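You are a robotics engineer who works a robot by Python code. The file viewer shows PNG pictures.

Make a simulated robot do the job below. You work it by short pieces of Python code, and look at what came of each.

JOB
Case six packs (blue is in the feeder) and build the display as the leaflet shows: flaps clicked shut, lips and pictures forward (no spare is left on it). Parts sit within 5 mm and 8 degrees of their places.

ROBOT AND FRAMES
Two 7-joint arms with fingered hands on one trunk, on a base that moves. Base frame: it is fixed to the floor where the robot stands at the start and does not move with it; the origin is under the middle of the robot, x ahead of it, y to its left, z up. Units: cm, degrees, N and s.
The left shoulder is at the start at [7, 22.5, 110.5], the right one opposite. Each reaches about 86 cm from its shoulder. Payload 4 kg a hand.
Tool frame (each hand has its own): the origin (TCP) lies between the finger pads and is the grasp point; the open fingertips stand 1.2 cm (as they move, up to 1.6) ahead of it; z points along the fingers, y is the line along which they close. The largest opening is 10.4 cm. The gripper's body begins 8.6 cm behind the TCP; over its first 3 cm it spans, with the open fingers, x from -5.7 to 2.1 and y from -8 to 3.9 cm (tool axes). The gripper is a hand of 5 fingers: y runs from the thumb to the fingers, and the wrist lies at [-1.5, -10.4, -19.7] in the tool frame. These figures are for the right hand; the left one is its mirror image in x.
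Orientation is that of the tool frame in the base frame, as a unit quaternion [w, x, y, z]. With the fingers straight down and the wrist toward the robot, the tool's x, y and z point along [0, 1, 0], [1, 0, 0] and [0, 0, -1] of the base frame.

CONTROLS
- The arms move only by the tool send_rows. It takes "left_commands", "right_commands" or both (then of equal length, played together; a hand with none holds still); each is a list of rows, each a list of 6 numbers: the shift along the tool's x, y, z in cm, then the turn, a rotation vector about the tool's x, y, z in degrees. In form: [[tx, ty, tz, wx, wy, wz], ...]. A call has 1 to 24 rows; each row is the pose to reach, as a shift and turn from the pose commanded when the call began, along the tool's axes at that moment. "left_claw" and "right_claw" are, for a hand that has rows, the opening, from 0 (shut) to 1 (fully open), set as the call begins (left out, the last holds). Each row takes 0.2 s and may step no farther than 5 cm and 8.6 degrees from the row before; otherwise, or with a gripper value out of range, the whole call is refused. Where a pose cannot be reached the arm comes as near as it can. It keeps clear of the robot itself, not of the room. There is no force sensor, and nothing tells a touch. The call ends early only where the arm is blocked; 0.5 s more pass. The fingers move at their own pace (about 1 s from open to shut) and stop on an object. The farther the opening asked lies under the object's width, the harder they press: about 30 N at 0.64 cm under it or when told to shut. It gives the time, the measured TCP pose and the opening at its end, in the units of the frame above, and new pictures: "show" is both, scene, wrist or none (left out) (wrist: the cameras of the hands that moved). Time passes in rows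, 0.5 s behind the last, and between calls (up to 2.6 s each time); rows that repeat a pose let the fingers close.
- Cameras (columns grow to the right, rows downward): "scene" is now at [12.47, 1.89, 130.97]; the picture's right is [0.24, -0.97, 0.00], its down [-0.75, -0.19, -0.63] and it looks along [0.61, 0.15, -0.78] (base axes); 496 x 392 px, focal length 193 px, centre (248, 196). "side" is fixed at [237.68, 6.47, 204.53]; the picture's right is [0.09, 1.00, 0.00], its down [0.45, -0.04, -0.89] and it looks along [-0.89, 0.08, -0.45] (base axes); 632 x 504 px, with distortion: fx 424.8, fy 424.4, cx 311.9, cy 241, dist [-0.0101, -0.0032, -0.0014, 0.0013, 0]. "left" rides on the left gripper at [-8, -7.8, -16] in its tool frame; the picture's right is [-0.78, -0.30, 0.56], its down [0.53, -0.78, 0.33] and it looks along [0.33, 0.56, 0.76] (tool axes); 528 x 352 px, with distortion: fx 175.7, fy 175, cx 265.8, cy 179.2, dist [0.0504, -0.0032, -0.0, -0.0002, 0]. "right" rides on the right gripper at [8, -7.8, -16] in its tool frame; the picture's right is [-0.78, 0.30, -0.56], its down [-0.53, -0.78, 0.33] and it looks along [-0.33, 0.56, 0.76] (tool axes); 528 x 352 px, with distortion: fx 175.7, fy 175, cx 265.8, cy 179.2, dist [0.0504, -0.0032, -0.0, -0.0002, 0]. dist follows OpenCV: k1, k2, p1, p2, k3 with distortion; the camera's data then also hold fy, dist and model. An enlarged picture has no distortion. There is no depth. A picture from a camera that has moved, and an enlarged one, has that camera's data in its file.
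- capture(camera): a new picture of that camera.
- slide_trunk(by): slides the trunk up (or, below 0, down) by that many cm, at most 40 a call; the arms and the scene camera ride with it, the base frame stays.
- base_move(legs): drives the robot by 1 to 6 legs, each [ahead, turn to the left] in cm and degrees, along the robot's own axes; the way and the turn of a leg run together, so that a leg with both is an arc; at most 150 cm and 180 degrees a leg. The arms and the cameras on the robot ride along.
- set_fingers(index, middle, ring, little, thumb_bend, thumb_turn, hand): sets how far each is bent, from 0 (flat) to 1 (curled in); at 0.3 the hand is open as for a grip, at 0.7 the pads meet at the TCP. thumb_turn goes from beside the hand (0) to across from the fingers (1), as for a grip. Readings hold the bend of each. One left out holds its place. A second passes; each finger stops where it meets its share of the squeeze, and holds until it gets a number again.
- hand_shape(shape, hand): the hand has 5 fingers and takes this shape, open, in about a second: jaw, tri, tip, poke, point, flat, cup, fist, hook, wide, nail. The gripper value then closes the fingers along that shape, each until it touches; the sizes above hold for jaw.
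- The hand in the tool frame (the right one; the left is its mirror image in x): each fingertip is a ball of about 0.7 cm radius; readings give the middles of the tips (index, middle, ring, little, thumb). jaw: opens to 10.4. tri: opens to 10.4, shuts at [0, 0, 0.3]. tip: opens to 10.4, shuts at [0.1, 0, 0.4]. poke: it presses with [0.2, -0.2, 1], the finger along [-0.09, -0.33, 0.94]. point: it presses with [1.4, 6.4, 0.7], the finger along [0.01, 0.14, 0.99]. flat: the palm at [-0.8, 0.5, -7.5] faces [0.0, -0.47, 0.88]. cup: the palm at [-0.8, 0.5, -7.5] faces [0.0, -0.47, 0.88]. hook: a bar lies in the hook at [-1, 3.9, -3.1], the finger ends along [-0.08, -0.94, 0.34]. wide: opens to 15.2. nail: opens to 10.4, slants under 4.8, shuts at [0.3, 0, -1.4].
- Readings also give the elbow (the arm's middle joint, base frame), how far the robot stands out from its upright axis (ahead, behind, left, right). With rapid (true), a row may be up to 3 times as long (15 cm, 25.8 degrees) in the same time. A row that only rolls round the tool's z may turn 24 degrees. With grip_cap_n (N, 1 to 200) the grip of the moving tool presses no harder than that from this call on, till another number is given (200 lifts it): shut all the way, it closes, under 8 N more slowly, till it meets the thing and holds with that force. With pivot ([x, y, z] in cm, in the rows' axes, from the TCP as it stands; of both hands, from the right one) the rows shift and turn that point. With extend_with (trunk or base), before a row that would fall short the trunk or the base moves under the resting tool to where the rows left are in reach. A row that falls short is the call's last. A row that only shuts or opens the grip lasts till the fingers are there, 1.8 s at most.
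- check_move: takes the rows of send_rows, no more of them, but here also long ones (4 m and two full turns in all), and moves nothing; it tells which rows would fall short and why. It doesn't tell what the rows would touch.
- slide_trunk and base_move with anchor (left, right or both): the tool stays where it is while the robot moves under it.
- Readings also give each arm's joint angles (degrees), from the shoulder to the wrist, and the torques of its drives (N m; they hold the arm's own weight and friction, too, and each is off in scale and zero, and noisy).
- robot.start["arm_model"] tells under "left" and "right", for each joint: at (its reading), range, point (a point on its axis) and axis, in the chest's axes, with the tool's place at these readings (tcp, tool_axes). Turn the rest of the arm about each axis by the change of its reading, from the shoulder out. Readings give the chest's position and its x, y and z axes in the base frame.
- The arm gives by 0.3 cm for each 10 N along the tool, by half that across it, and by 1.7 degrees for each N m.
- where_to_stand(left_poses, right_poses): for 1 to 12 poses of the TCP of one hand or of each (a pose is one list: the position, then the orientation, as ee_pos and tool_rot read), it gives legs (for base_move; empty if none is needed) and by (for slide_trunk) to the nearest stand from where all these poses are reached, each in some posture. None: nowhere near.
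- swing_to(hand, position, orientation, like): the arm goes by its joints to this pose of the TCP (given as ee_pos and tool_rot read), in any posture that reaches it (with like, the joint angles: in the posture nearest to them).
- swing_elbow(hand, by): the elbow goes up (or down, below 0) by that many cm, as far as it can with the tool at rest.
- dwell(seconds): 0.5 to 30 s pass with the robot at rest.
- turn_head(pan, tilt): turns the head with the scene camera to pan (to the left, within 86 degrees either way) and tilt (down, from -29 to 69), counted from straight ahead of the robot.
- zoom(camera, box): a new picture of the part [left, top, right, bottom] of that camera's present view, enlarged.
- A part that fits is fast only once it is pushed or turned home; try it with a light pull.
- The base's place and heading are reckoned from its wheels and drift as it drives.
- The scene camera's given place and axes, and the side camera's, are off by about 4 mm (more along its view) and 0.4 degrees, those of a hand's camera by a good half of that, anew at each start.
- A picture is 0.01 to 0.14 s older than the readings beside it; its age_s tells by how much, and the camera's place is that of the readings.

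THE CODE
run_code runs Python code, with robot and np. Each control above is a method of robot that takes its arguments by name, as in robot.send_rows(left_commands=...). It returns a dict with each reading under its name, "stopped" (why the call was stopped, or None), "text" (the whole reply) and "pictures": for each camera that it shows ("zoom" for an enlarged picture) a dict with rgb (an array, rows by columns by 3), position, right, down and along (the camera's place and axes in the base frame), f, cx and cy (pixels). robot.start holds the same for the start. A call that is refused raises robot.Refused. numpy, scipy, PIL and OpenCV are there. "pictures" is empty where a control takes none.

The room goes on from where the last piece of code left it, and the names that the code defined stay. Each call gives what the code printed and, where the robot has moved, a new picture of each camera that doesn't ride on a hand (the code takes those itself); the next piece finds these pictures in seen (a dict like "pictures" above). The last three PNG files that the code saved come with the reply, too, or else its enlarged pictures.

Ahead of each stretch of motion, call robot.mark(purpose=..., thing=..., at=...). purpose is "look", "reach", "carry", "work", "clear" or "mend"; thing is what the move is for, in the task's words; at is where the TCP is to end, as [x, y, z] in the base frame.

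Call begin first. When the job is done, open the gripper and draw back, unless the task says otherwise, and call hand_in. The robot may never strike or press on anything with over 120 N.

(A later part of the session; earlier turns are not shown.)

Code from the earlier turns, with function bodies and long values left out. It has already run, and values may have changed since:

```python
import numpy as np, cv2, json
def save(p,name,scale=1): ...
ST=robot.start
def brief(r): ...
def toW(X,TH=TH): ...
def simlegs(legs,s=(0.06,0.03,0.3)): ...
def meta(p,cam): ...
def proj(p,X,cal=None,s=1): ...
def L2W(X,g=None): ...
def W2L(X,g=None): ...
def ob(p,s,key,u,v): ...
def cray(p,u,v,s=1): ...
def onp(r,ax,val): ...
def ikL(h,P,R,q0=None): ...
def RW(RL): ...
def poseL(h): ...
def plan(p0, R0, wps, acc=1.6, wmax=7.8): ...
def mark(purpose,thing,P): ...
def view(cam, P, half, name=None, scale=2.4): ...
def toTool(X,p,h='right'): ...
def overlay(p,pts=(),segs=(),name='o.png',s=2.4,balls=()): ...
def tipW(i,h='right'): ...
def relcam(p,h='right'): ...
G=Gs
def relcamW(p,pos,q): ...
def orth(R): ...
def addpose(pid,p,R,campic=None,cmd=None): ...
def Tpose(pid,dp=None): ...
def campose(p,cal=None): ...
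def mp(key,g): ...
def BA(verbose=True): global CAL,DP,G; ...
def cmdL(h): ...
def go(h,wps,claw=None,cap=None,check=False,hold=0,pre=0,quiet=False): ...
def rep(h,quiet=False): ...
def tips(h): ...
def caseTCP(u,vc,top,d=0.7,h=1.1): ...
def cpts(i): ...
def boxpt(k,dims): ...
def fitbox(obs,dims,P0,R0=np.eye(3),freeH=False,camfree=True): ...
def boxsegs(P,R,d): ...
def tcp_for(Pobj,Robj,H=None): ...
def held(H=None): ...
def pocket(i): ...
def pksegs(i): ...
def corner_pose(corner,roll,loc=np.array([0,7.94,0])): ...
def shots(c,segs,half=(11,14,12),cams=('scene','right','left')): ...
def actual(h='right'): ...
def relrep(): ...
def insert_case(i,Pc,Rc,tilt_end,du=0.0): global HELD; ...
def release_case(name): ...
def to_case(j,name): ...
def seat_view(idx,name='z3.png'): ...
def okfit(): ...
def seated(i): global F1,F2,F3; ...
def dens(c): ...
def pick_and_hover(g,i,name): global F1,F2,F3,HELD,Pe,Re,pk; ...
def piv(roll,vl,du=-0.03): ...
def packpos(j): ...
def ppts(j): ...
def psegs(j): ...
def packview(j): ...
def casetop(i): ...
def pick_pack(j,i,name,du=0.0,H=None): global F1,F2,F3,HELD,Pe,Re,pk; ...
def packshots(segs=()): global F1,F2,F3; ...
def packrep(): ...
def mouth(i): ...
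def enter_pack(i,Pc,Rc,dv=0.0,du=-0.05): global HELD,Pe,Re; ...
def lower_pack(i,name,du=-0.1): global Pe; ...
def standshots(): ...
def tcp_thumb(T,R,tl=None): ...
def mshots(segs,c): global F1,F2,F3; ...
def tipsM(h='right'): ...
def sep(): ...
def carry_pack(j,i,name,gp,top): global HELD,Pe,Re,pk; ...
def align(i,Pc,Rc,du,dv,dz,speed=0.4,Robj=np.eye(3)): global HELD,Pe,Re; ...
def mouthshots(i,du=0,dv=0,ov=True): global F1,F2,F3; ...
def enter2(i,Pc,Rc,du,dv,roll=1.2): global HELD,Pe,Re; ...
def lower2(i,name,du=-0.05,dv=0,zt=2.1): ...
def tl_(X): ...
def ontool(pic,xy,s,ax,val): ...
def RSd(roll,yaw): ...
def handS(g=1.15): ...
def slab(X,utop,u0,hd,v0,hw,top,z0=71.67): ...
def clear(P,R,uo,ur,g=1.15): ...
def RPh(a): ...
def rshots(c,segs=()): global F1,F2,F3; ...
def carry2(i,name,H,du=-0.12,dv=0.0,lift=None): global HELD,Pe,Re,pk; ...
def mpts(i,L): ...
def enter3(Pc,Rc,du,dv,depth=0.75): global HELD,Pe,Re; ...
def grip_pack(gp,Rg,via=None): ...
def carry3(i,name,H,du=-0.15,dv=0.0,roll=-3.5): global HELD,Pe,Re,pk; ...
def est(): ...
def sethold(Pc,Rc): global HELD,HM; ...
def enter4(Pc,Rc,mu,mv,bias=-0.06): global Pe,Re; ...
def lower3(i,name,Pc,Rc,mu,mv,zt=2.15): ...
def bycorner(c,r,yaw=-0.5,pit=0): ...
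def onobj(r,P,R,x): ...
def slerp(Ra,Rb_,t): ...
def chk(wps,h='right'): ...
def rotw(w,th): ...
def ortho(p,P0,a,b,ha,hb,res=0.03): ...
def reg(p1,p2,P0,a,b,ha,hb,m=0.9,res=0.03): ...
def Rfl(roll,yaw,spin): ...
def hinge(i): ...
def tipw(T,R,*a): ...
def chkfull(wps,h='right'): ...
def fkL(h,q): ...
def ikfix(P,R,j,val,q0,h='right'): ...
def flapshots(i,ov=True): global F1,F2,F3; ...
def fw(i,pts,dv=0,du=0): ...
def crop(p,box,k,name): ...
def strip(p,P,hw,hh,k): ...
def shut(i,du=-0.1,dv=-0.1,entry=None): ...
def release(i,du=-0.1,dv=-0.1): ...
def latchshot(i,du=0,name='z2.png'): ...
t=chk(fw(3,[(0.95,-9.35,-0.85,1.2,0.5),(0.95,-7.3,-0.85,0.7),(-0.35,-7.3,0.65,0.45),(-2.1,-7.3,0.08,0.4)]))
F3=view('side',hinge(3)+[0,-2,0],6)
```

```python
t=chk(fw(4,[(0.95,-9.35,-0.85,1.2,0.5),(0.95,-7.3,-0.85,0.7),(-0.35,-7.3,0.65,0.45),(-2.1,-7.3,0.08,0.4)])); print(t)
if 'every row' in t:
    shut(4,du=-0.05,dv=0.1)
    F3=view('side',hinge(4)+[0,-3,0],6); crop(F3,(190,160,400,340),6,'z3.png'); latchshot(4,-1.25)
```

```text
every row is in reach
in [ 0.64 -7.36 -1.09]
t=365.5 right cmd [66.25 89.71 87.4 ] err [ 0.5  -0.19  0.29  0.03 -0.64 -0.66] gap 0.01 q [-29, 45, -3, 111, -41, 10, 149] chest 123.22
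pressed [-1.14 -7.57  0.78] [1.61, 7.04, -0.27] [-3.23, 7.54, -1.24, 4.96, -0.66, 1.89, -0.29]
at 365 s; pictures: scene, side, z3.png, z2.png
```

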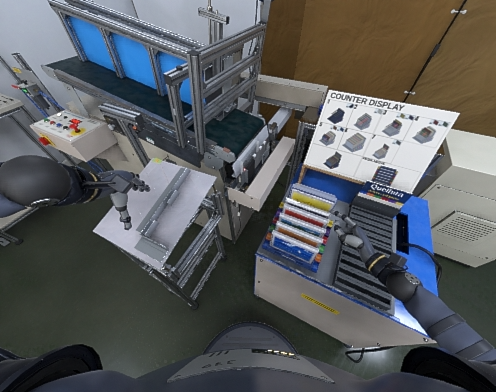

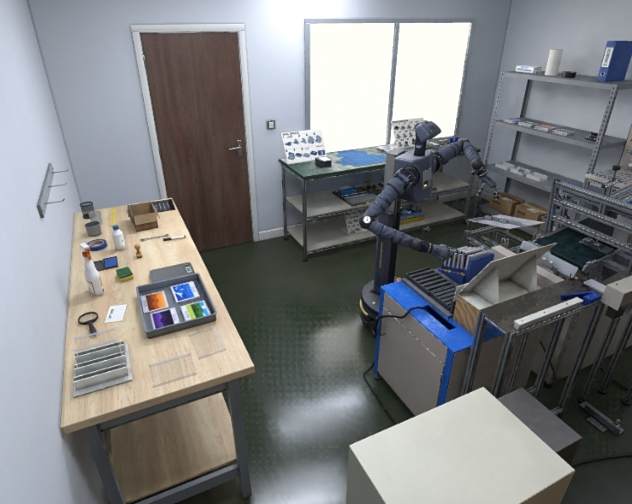

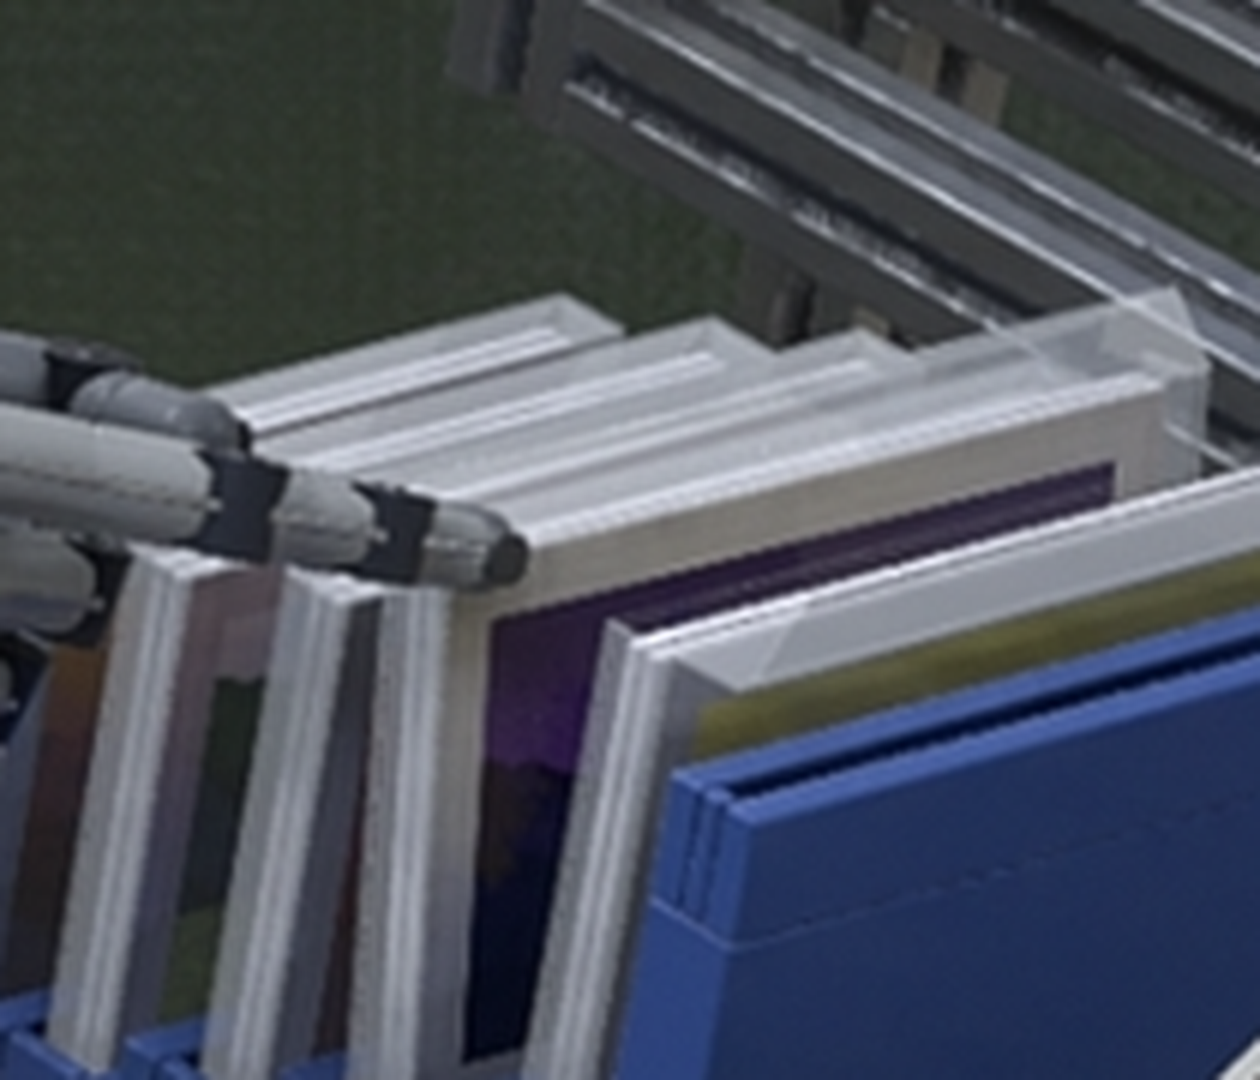

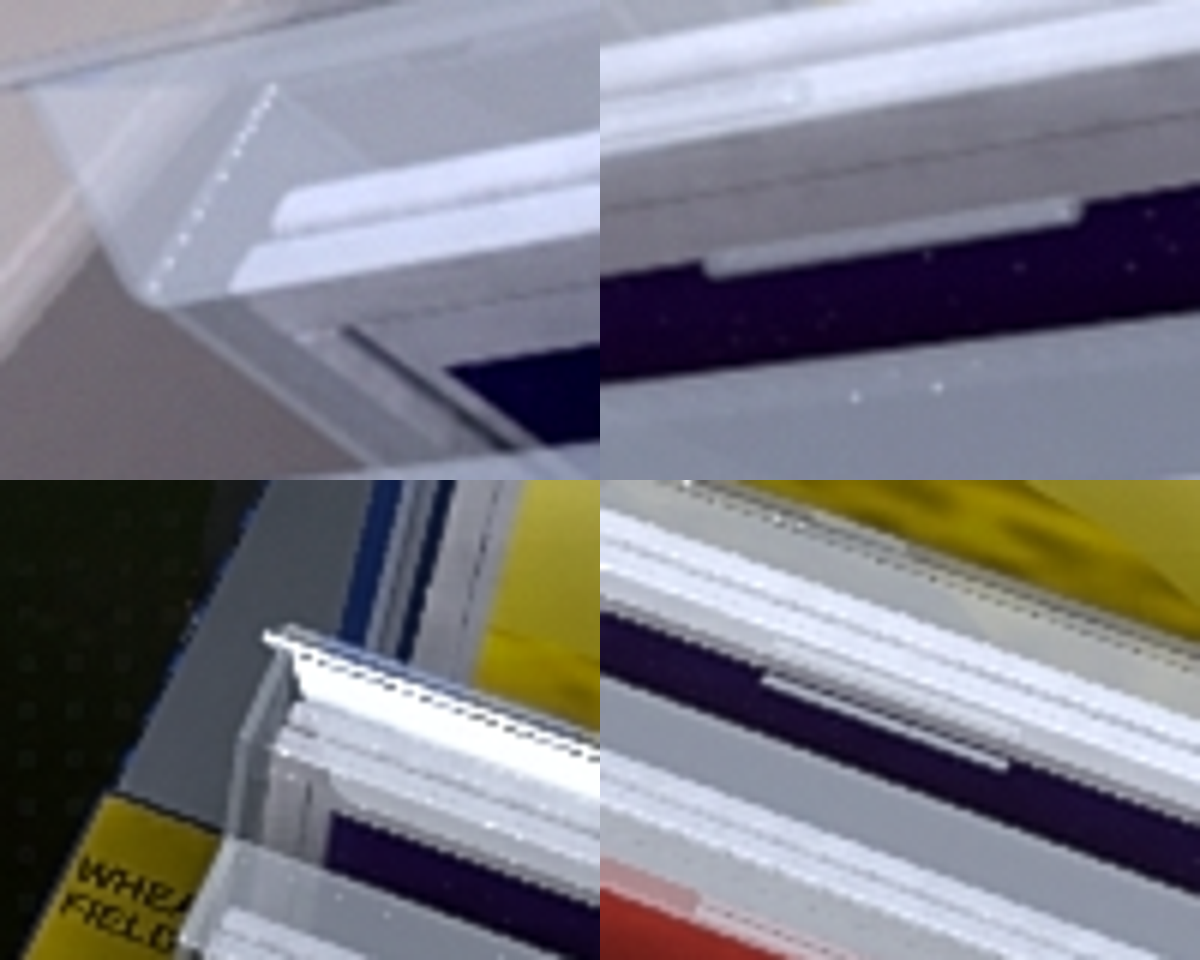

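```python
mark('mend','flap of the purple case',fw(4,[(-2.25,-7.3,0.08)],0.1,-0.05)[0][0])
go('right',fw(4,[(-1.3,-7.3,0.95,0.4,0.2),(-1.4,-7.3,1.55,0.35,0.2),(-2.15,-7.3,1.4,0.35)],0.1,-0.05)); print(tipsM()[0]-hinge(4),ST['right_fingertips'][0],ST['right_joint torques'])
if tipsM()[0][0]-hinge(4)[0]<-1.85:
    go('right',fw(4,[(-2.25,-7.3,0.1,0.22)],0.1,-0.05)); print(tipsM()[0]-hinge(4),ST['right_fingertips'][0],ST['right_joint torques'])
F3=view('side',hinge(4)+[0,-3,0],6); crop(F3,(190,160,400,340),6,'z3.png'); latchshot(4,-1.25); view('scene',hinge(4)+[-1,-6,0],6,'z1.png',2);
```

```text
t=367.4 right cmd [66.2  89.71 88.72] err [ 0.12 -0.13  0.11 -0.32  0.01 -0.25] gap 9.62 q [-30, 48, -3, 113, -39, 7, 150] chest 123.21
[-2.4  -7.33  1.42] [1.34, 6.16, 0.01] [1.88, 8.81, 4.41, 5.52, -0.06, 0.32, -0.07]
t=369.0 right cmd [66.1  89.71 87.42] err [ 0.25 -0.09  0.22 -0.01 -0.67 -0.18] gap 0.0 q [-29, 45, -3, 111, -40, 10, 148] chest 123.26
[-2.23 -7.12  0.57] [1.63, 6.37, 0.08] [-0.52, 8.27, 3.02, 3.84, -0.23, 0.04, -0.04]
at 369 s; pictures: scene, side, z3.png, z2.png, z1.png
```

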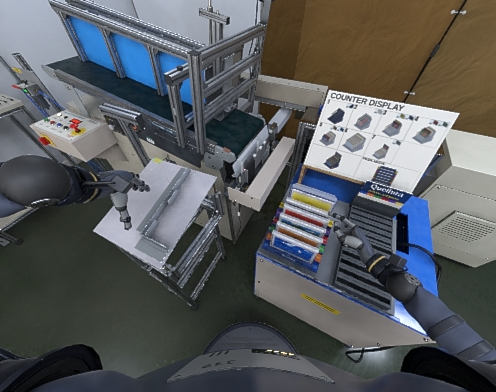

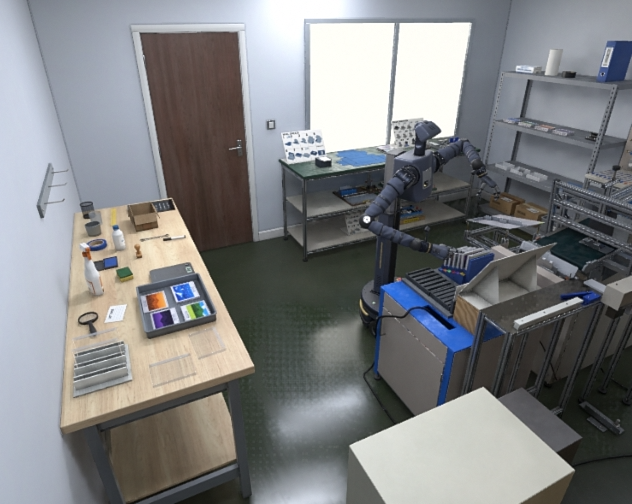

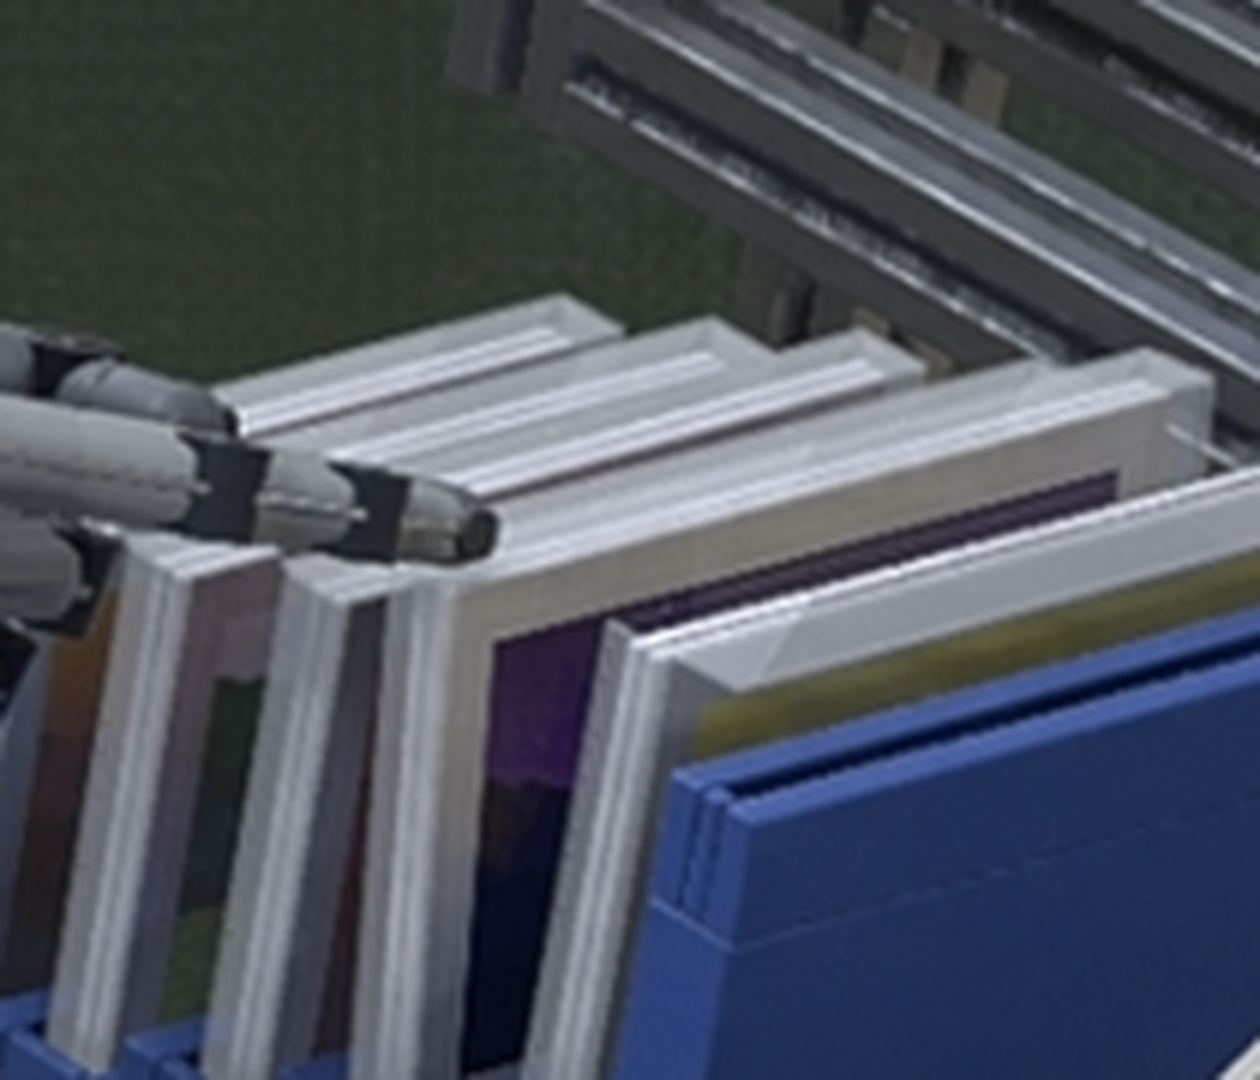

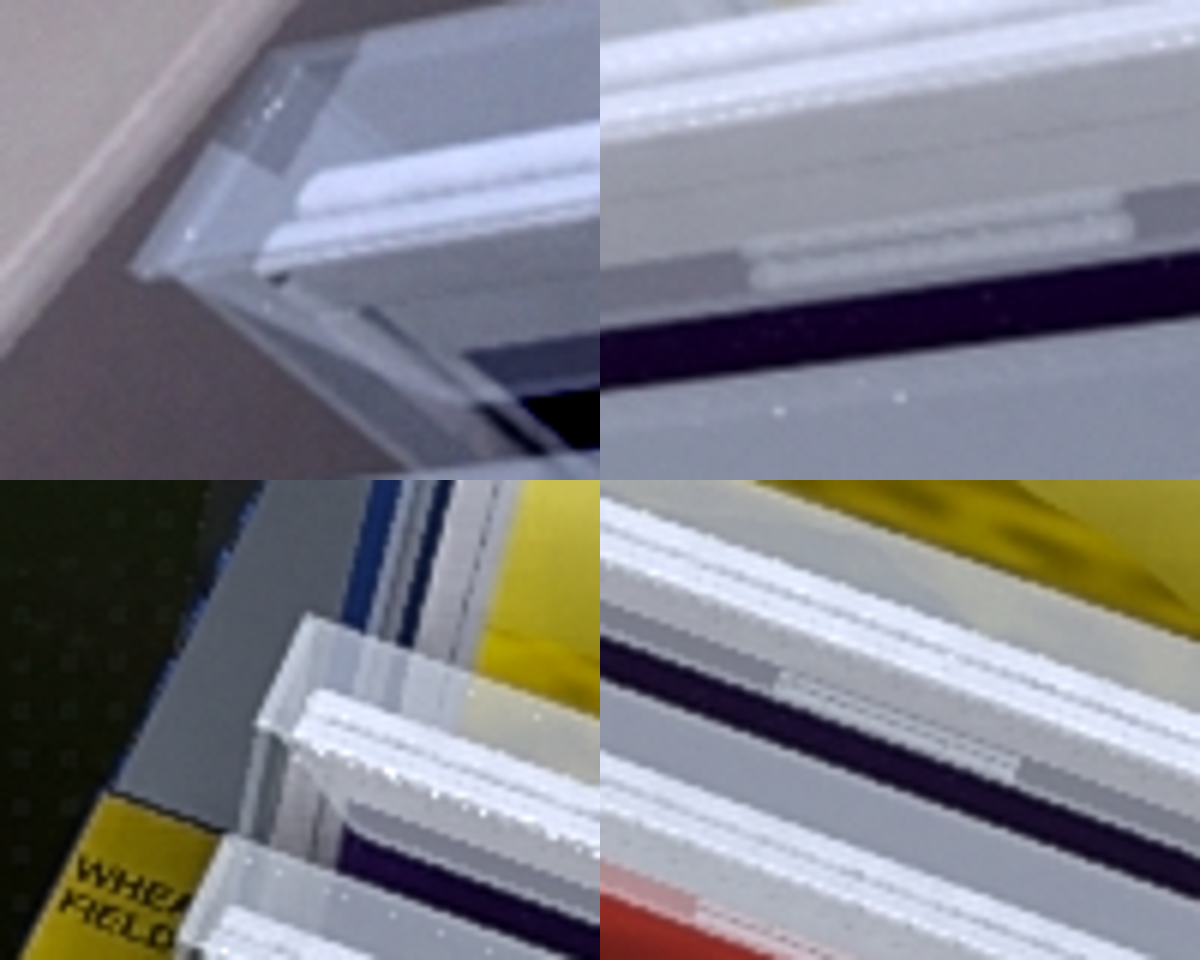

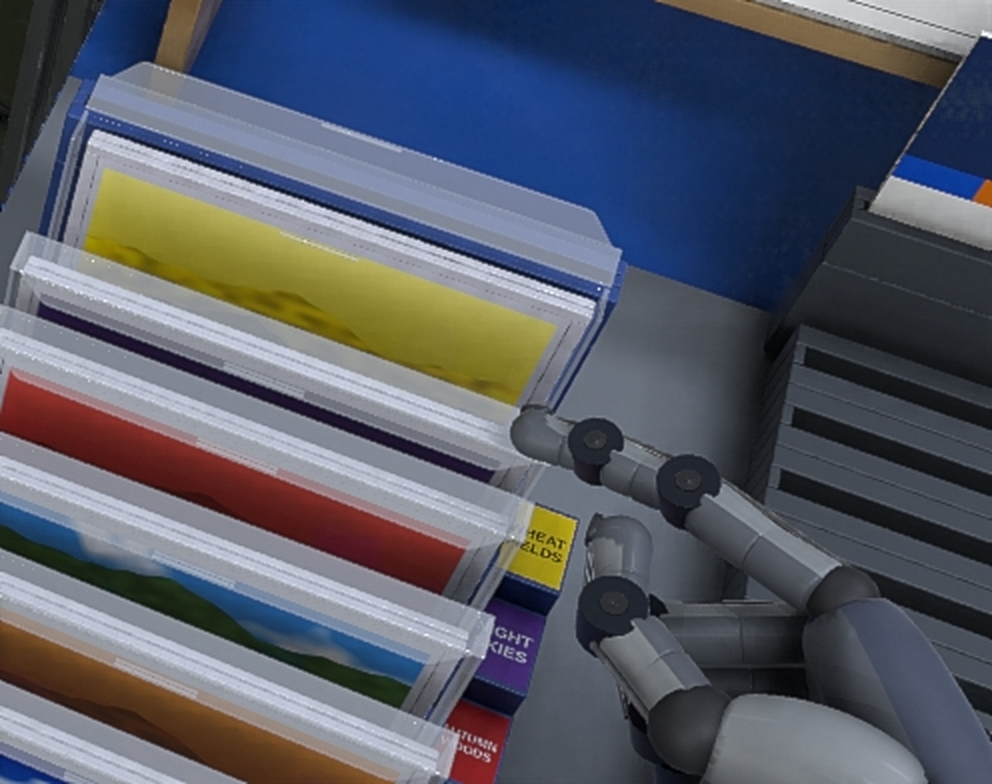

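```python
release(4,du=-0.1,dv=0.1)
latchshot(4,0,'z1.png')
du,dv=-0.05,0.05
w1=fw(5,[(1.95,-9.35,-0.4,1.2,0.5),(1.95,-7.3,-0.45,0.7,0.25),(1.0,-7.3,-0.4,0.5)],dv,du)
w2=fw(5,[(0.45,-7.3,-0.1,0.45,0.25),(0.0,-7.3,0.35,0.45,0.25),(-0.3,-7.3,0.85,0.45,0.25),(-0.85,-7.3,1.28,0.45,0.25),(-1.5,-7.3,1.42,0.45,0.25),(-2.1,-7.3,1.25,0.4)],dv,du)
t=chk(w1+w2); print(t)
if 'every row' in t:
    mark('reach','flap of the yellow case',w1[-1][0]); go('right',w1,quiet=True); print('in',tipsM()[0]-hinge(5))
    w3=fw(5,[(-2.2,-7.3,0.1,0.22)],dv,du)
    mark('work','flap of the yellow case',w3[-1][0]); go('right',w2,quiet=True); d=tipsM()[0]-hinge(5); print('over',d)
    if d[0]<-1.8: go('right',w3); print(tipsM()[0]-hinge(5),ST['right_fingertips'][0],ST['right_joint torques'])
    F3=view('side',hinge(5)+[0,-1,0],6); crop(F3,(170,160,380,340),6,'z3.png'); latchshot(5,-1.25)
```

```text
every row is in reach
in [ 0.75 -7.34 -0.44]
over [-2.14 -7.09  1.28]
t=377.3 right cmd [69.46 89.66 88.61] err [ 0.1  -0.17  0.26 -0.12 -0.63 -0.08] gap 0.0 q [-23, 50, -6, 108, -35, 9, 148] chest 123.12
[-2.25 -7.27  0.59] [1.59, 6.44, 0.05] [0.39, 9.37, 3.39, 3.52, -0.23, -0.04, -0.08]
at 377 s; pictures: scene, side, z1.png, z3.png, z2.png
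```

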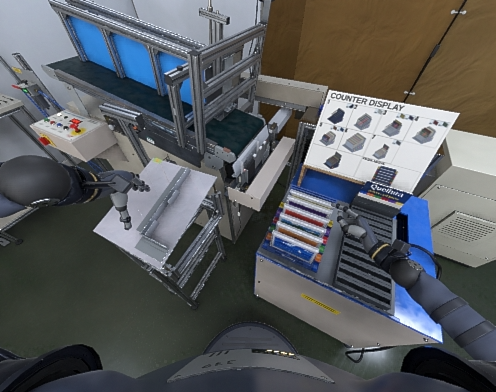

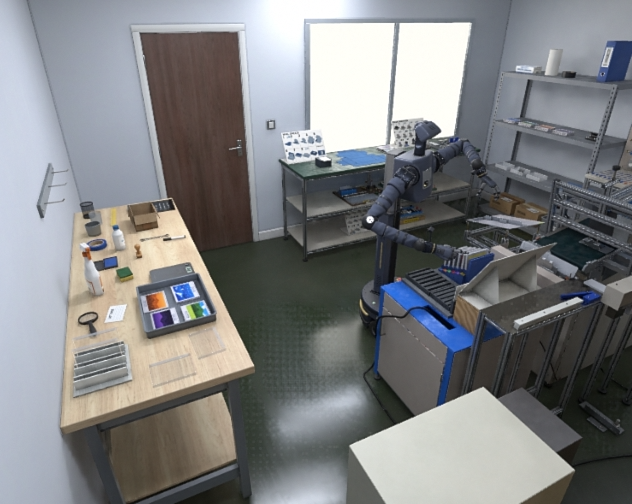

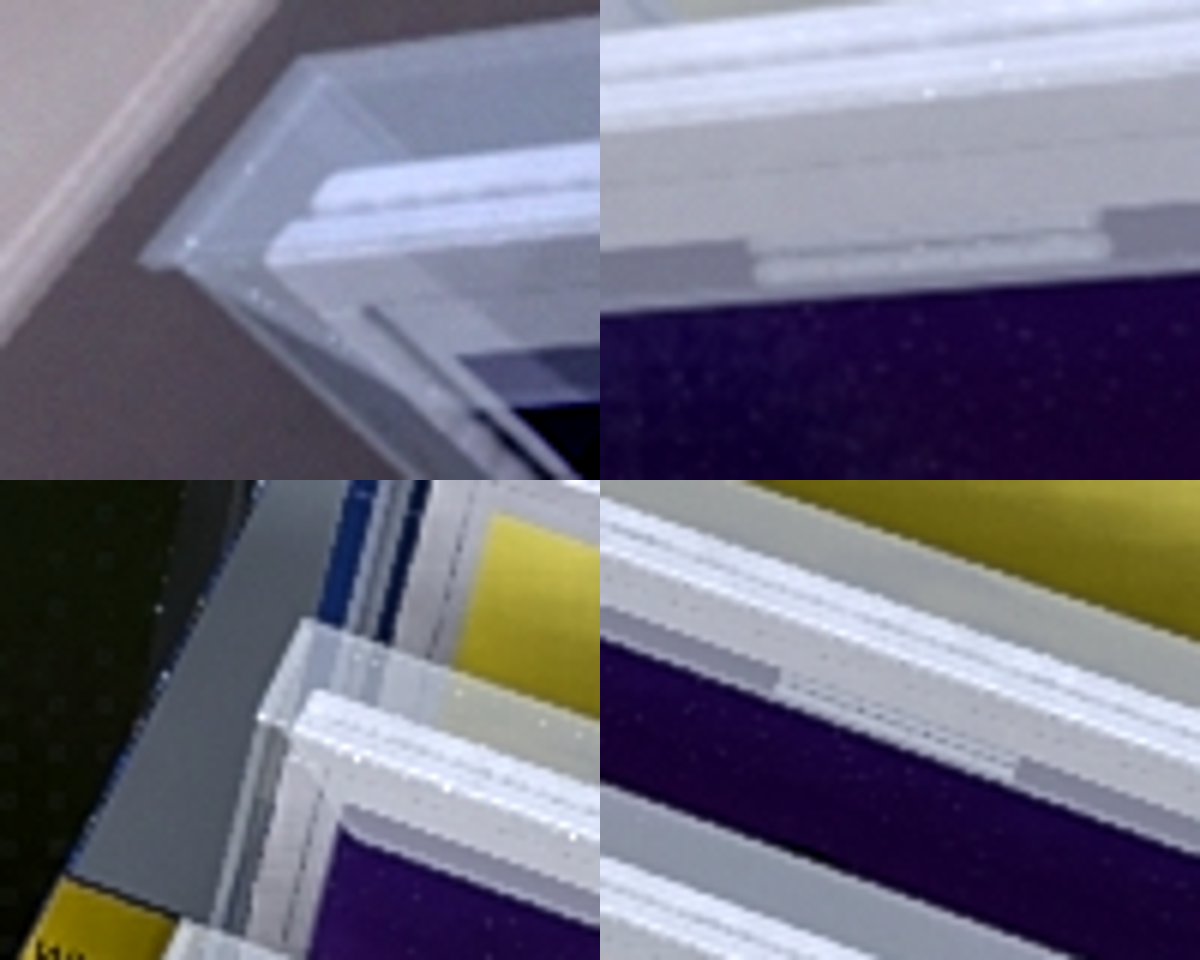

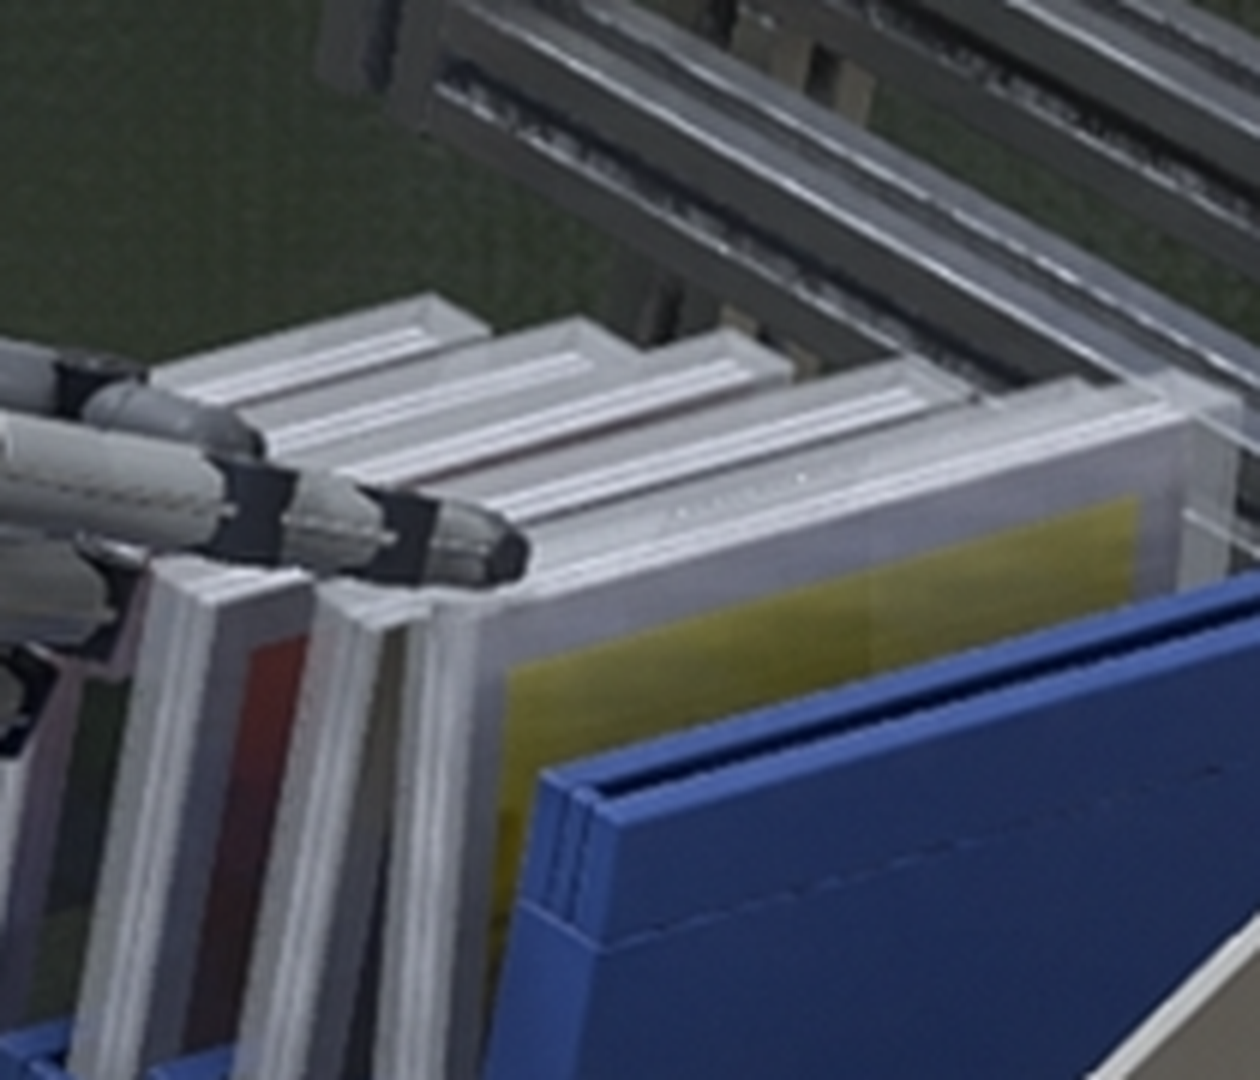

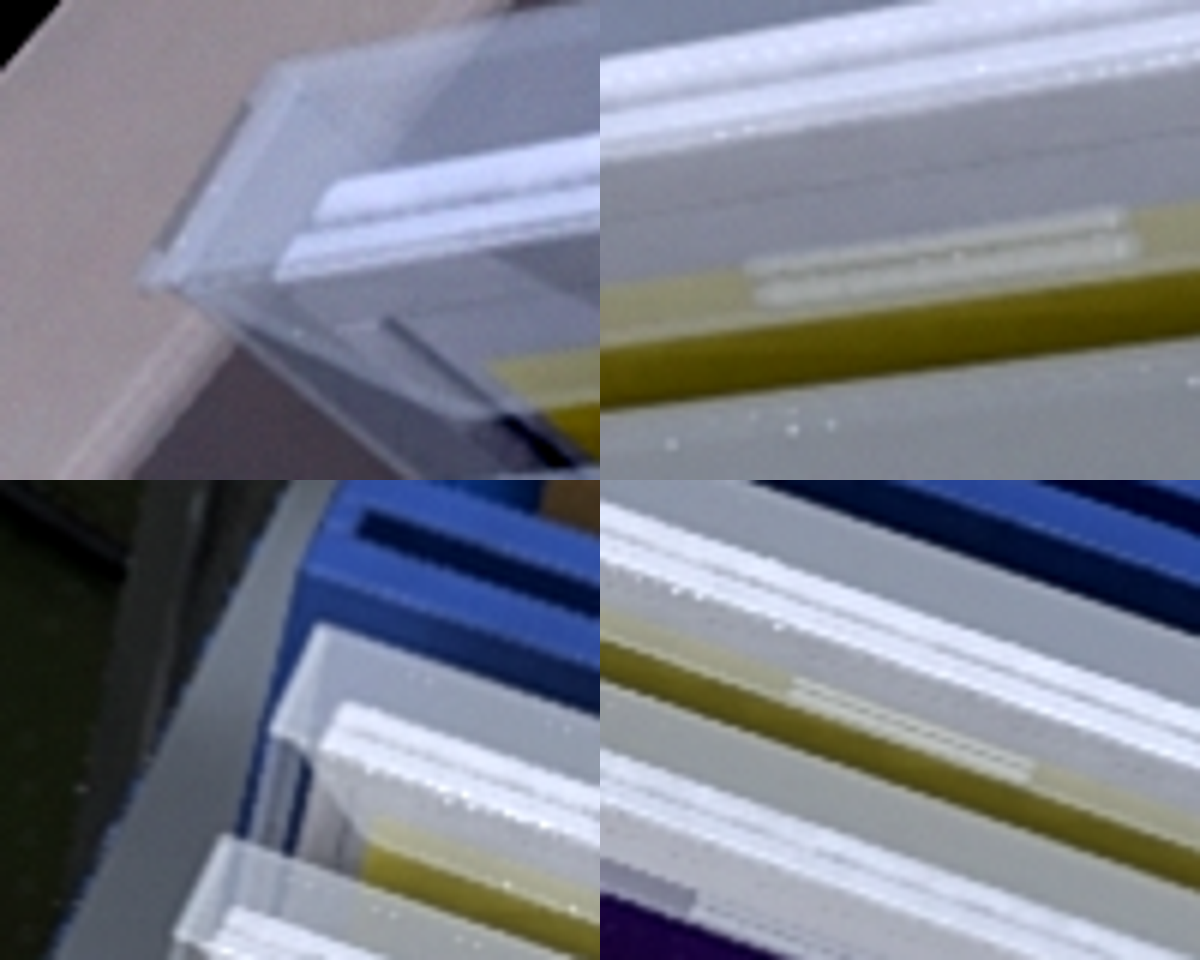

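```python
slot=np.array([79.9,G['v0'],G['wz']])
W1=view('scene',slot,10); W3=view('side',slot,10)
release(5,du=-0.1,dv=0.05)
latchshot(5,0,'z1.png'); save(W1,'z2.png',2.4); save(W3,'z3.png',2)
```

```text
at 379 s; pictures: scene, side, z1.png, z2.png, z3.png
```

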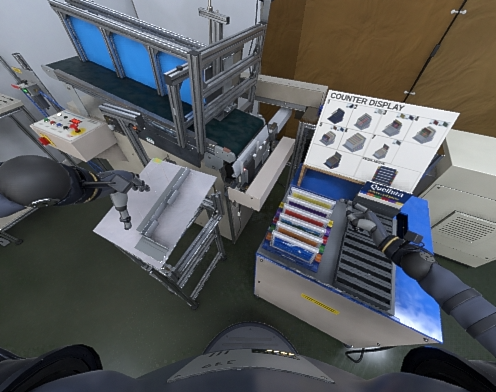

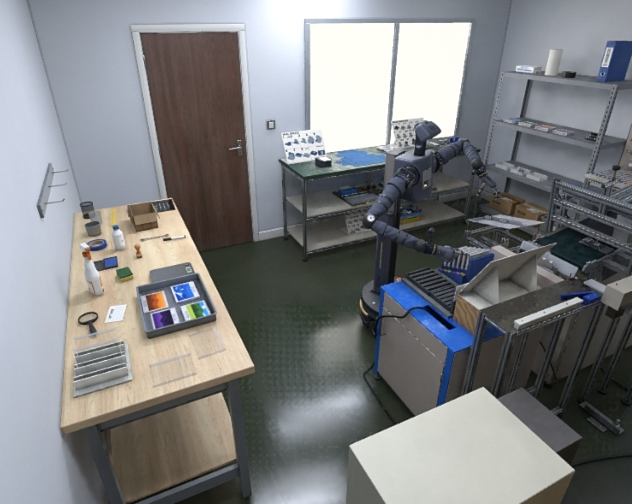

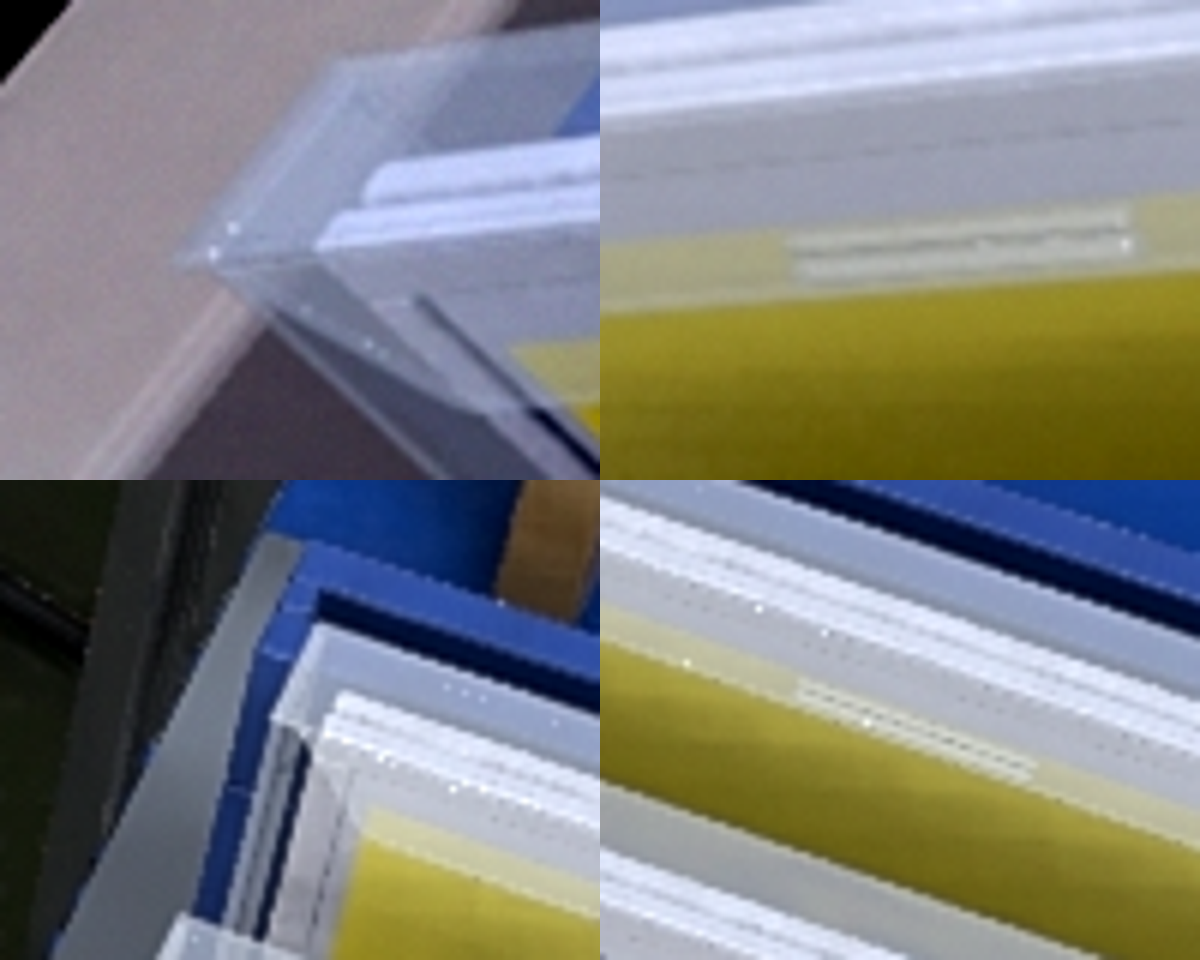

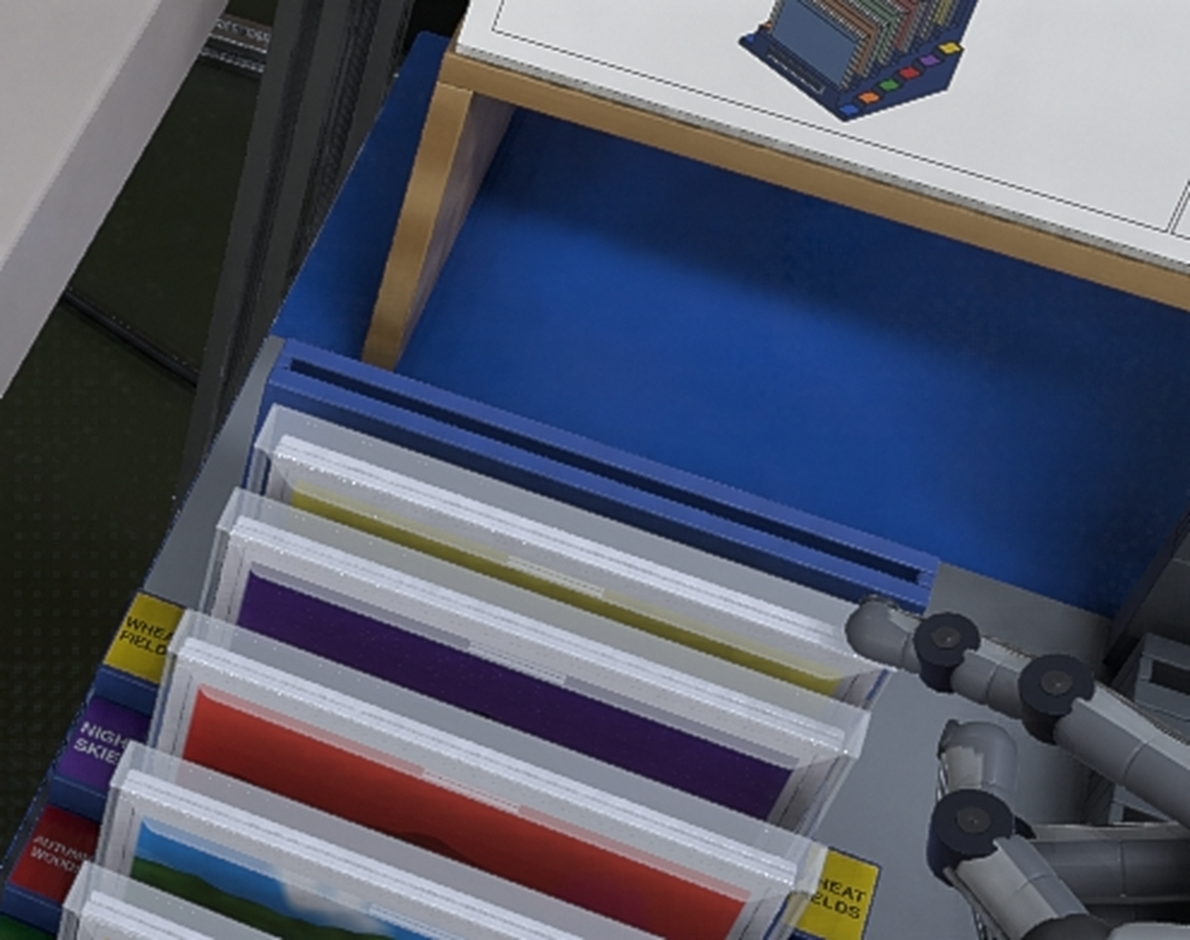

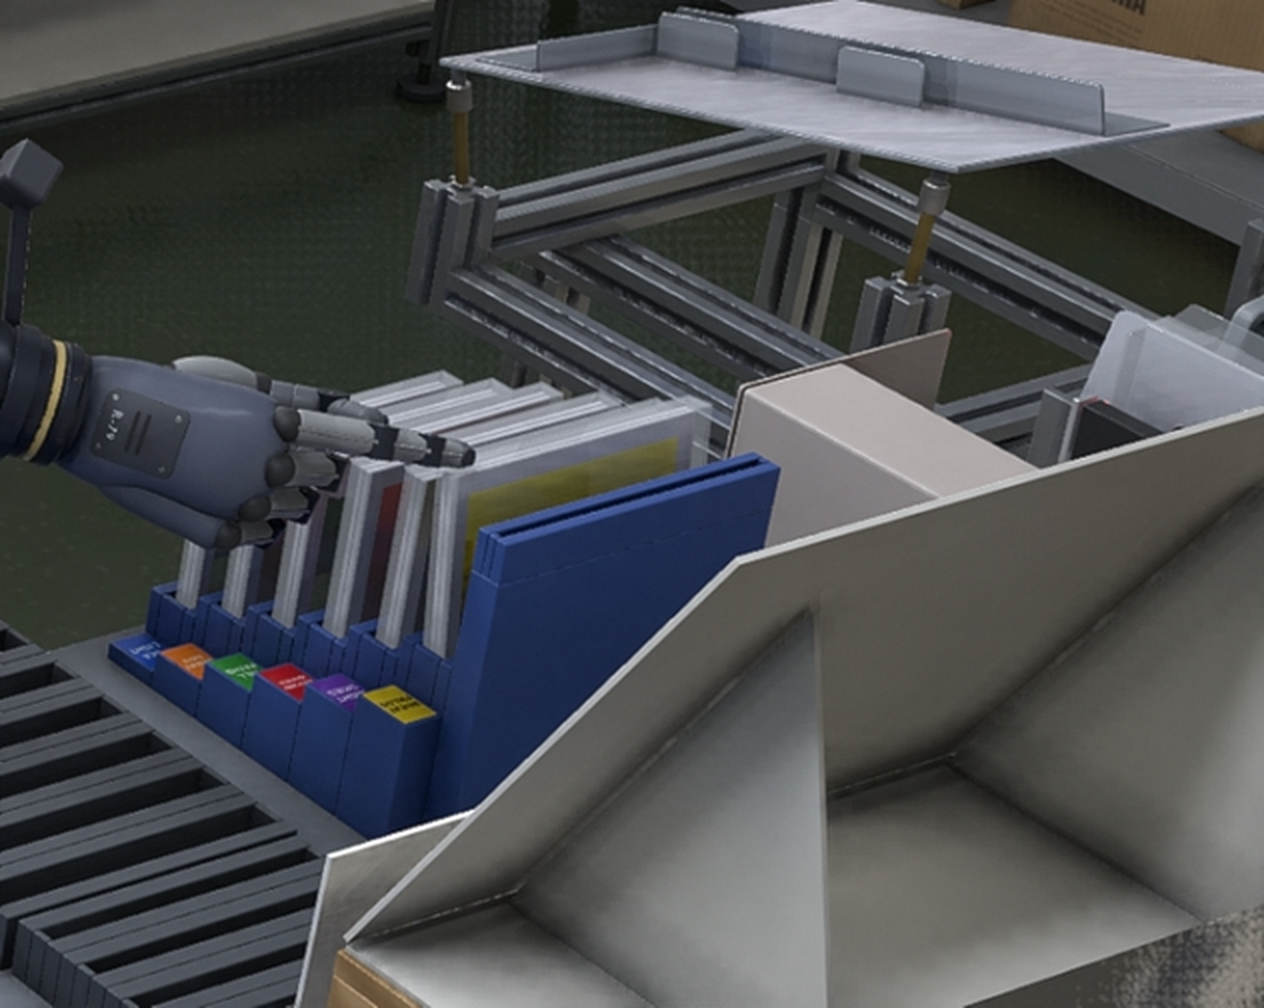

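```python
hc=np.array([96.2,72.5,84.])
H1=view('scene',hc,13,'z1.png'); H2=view('right',hc,16,'z2.png'); H3=view('side',hc,13,'z3.png',2)
```

```text
at 379 s; pictures: z1.png, z2.png, z3.png
```

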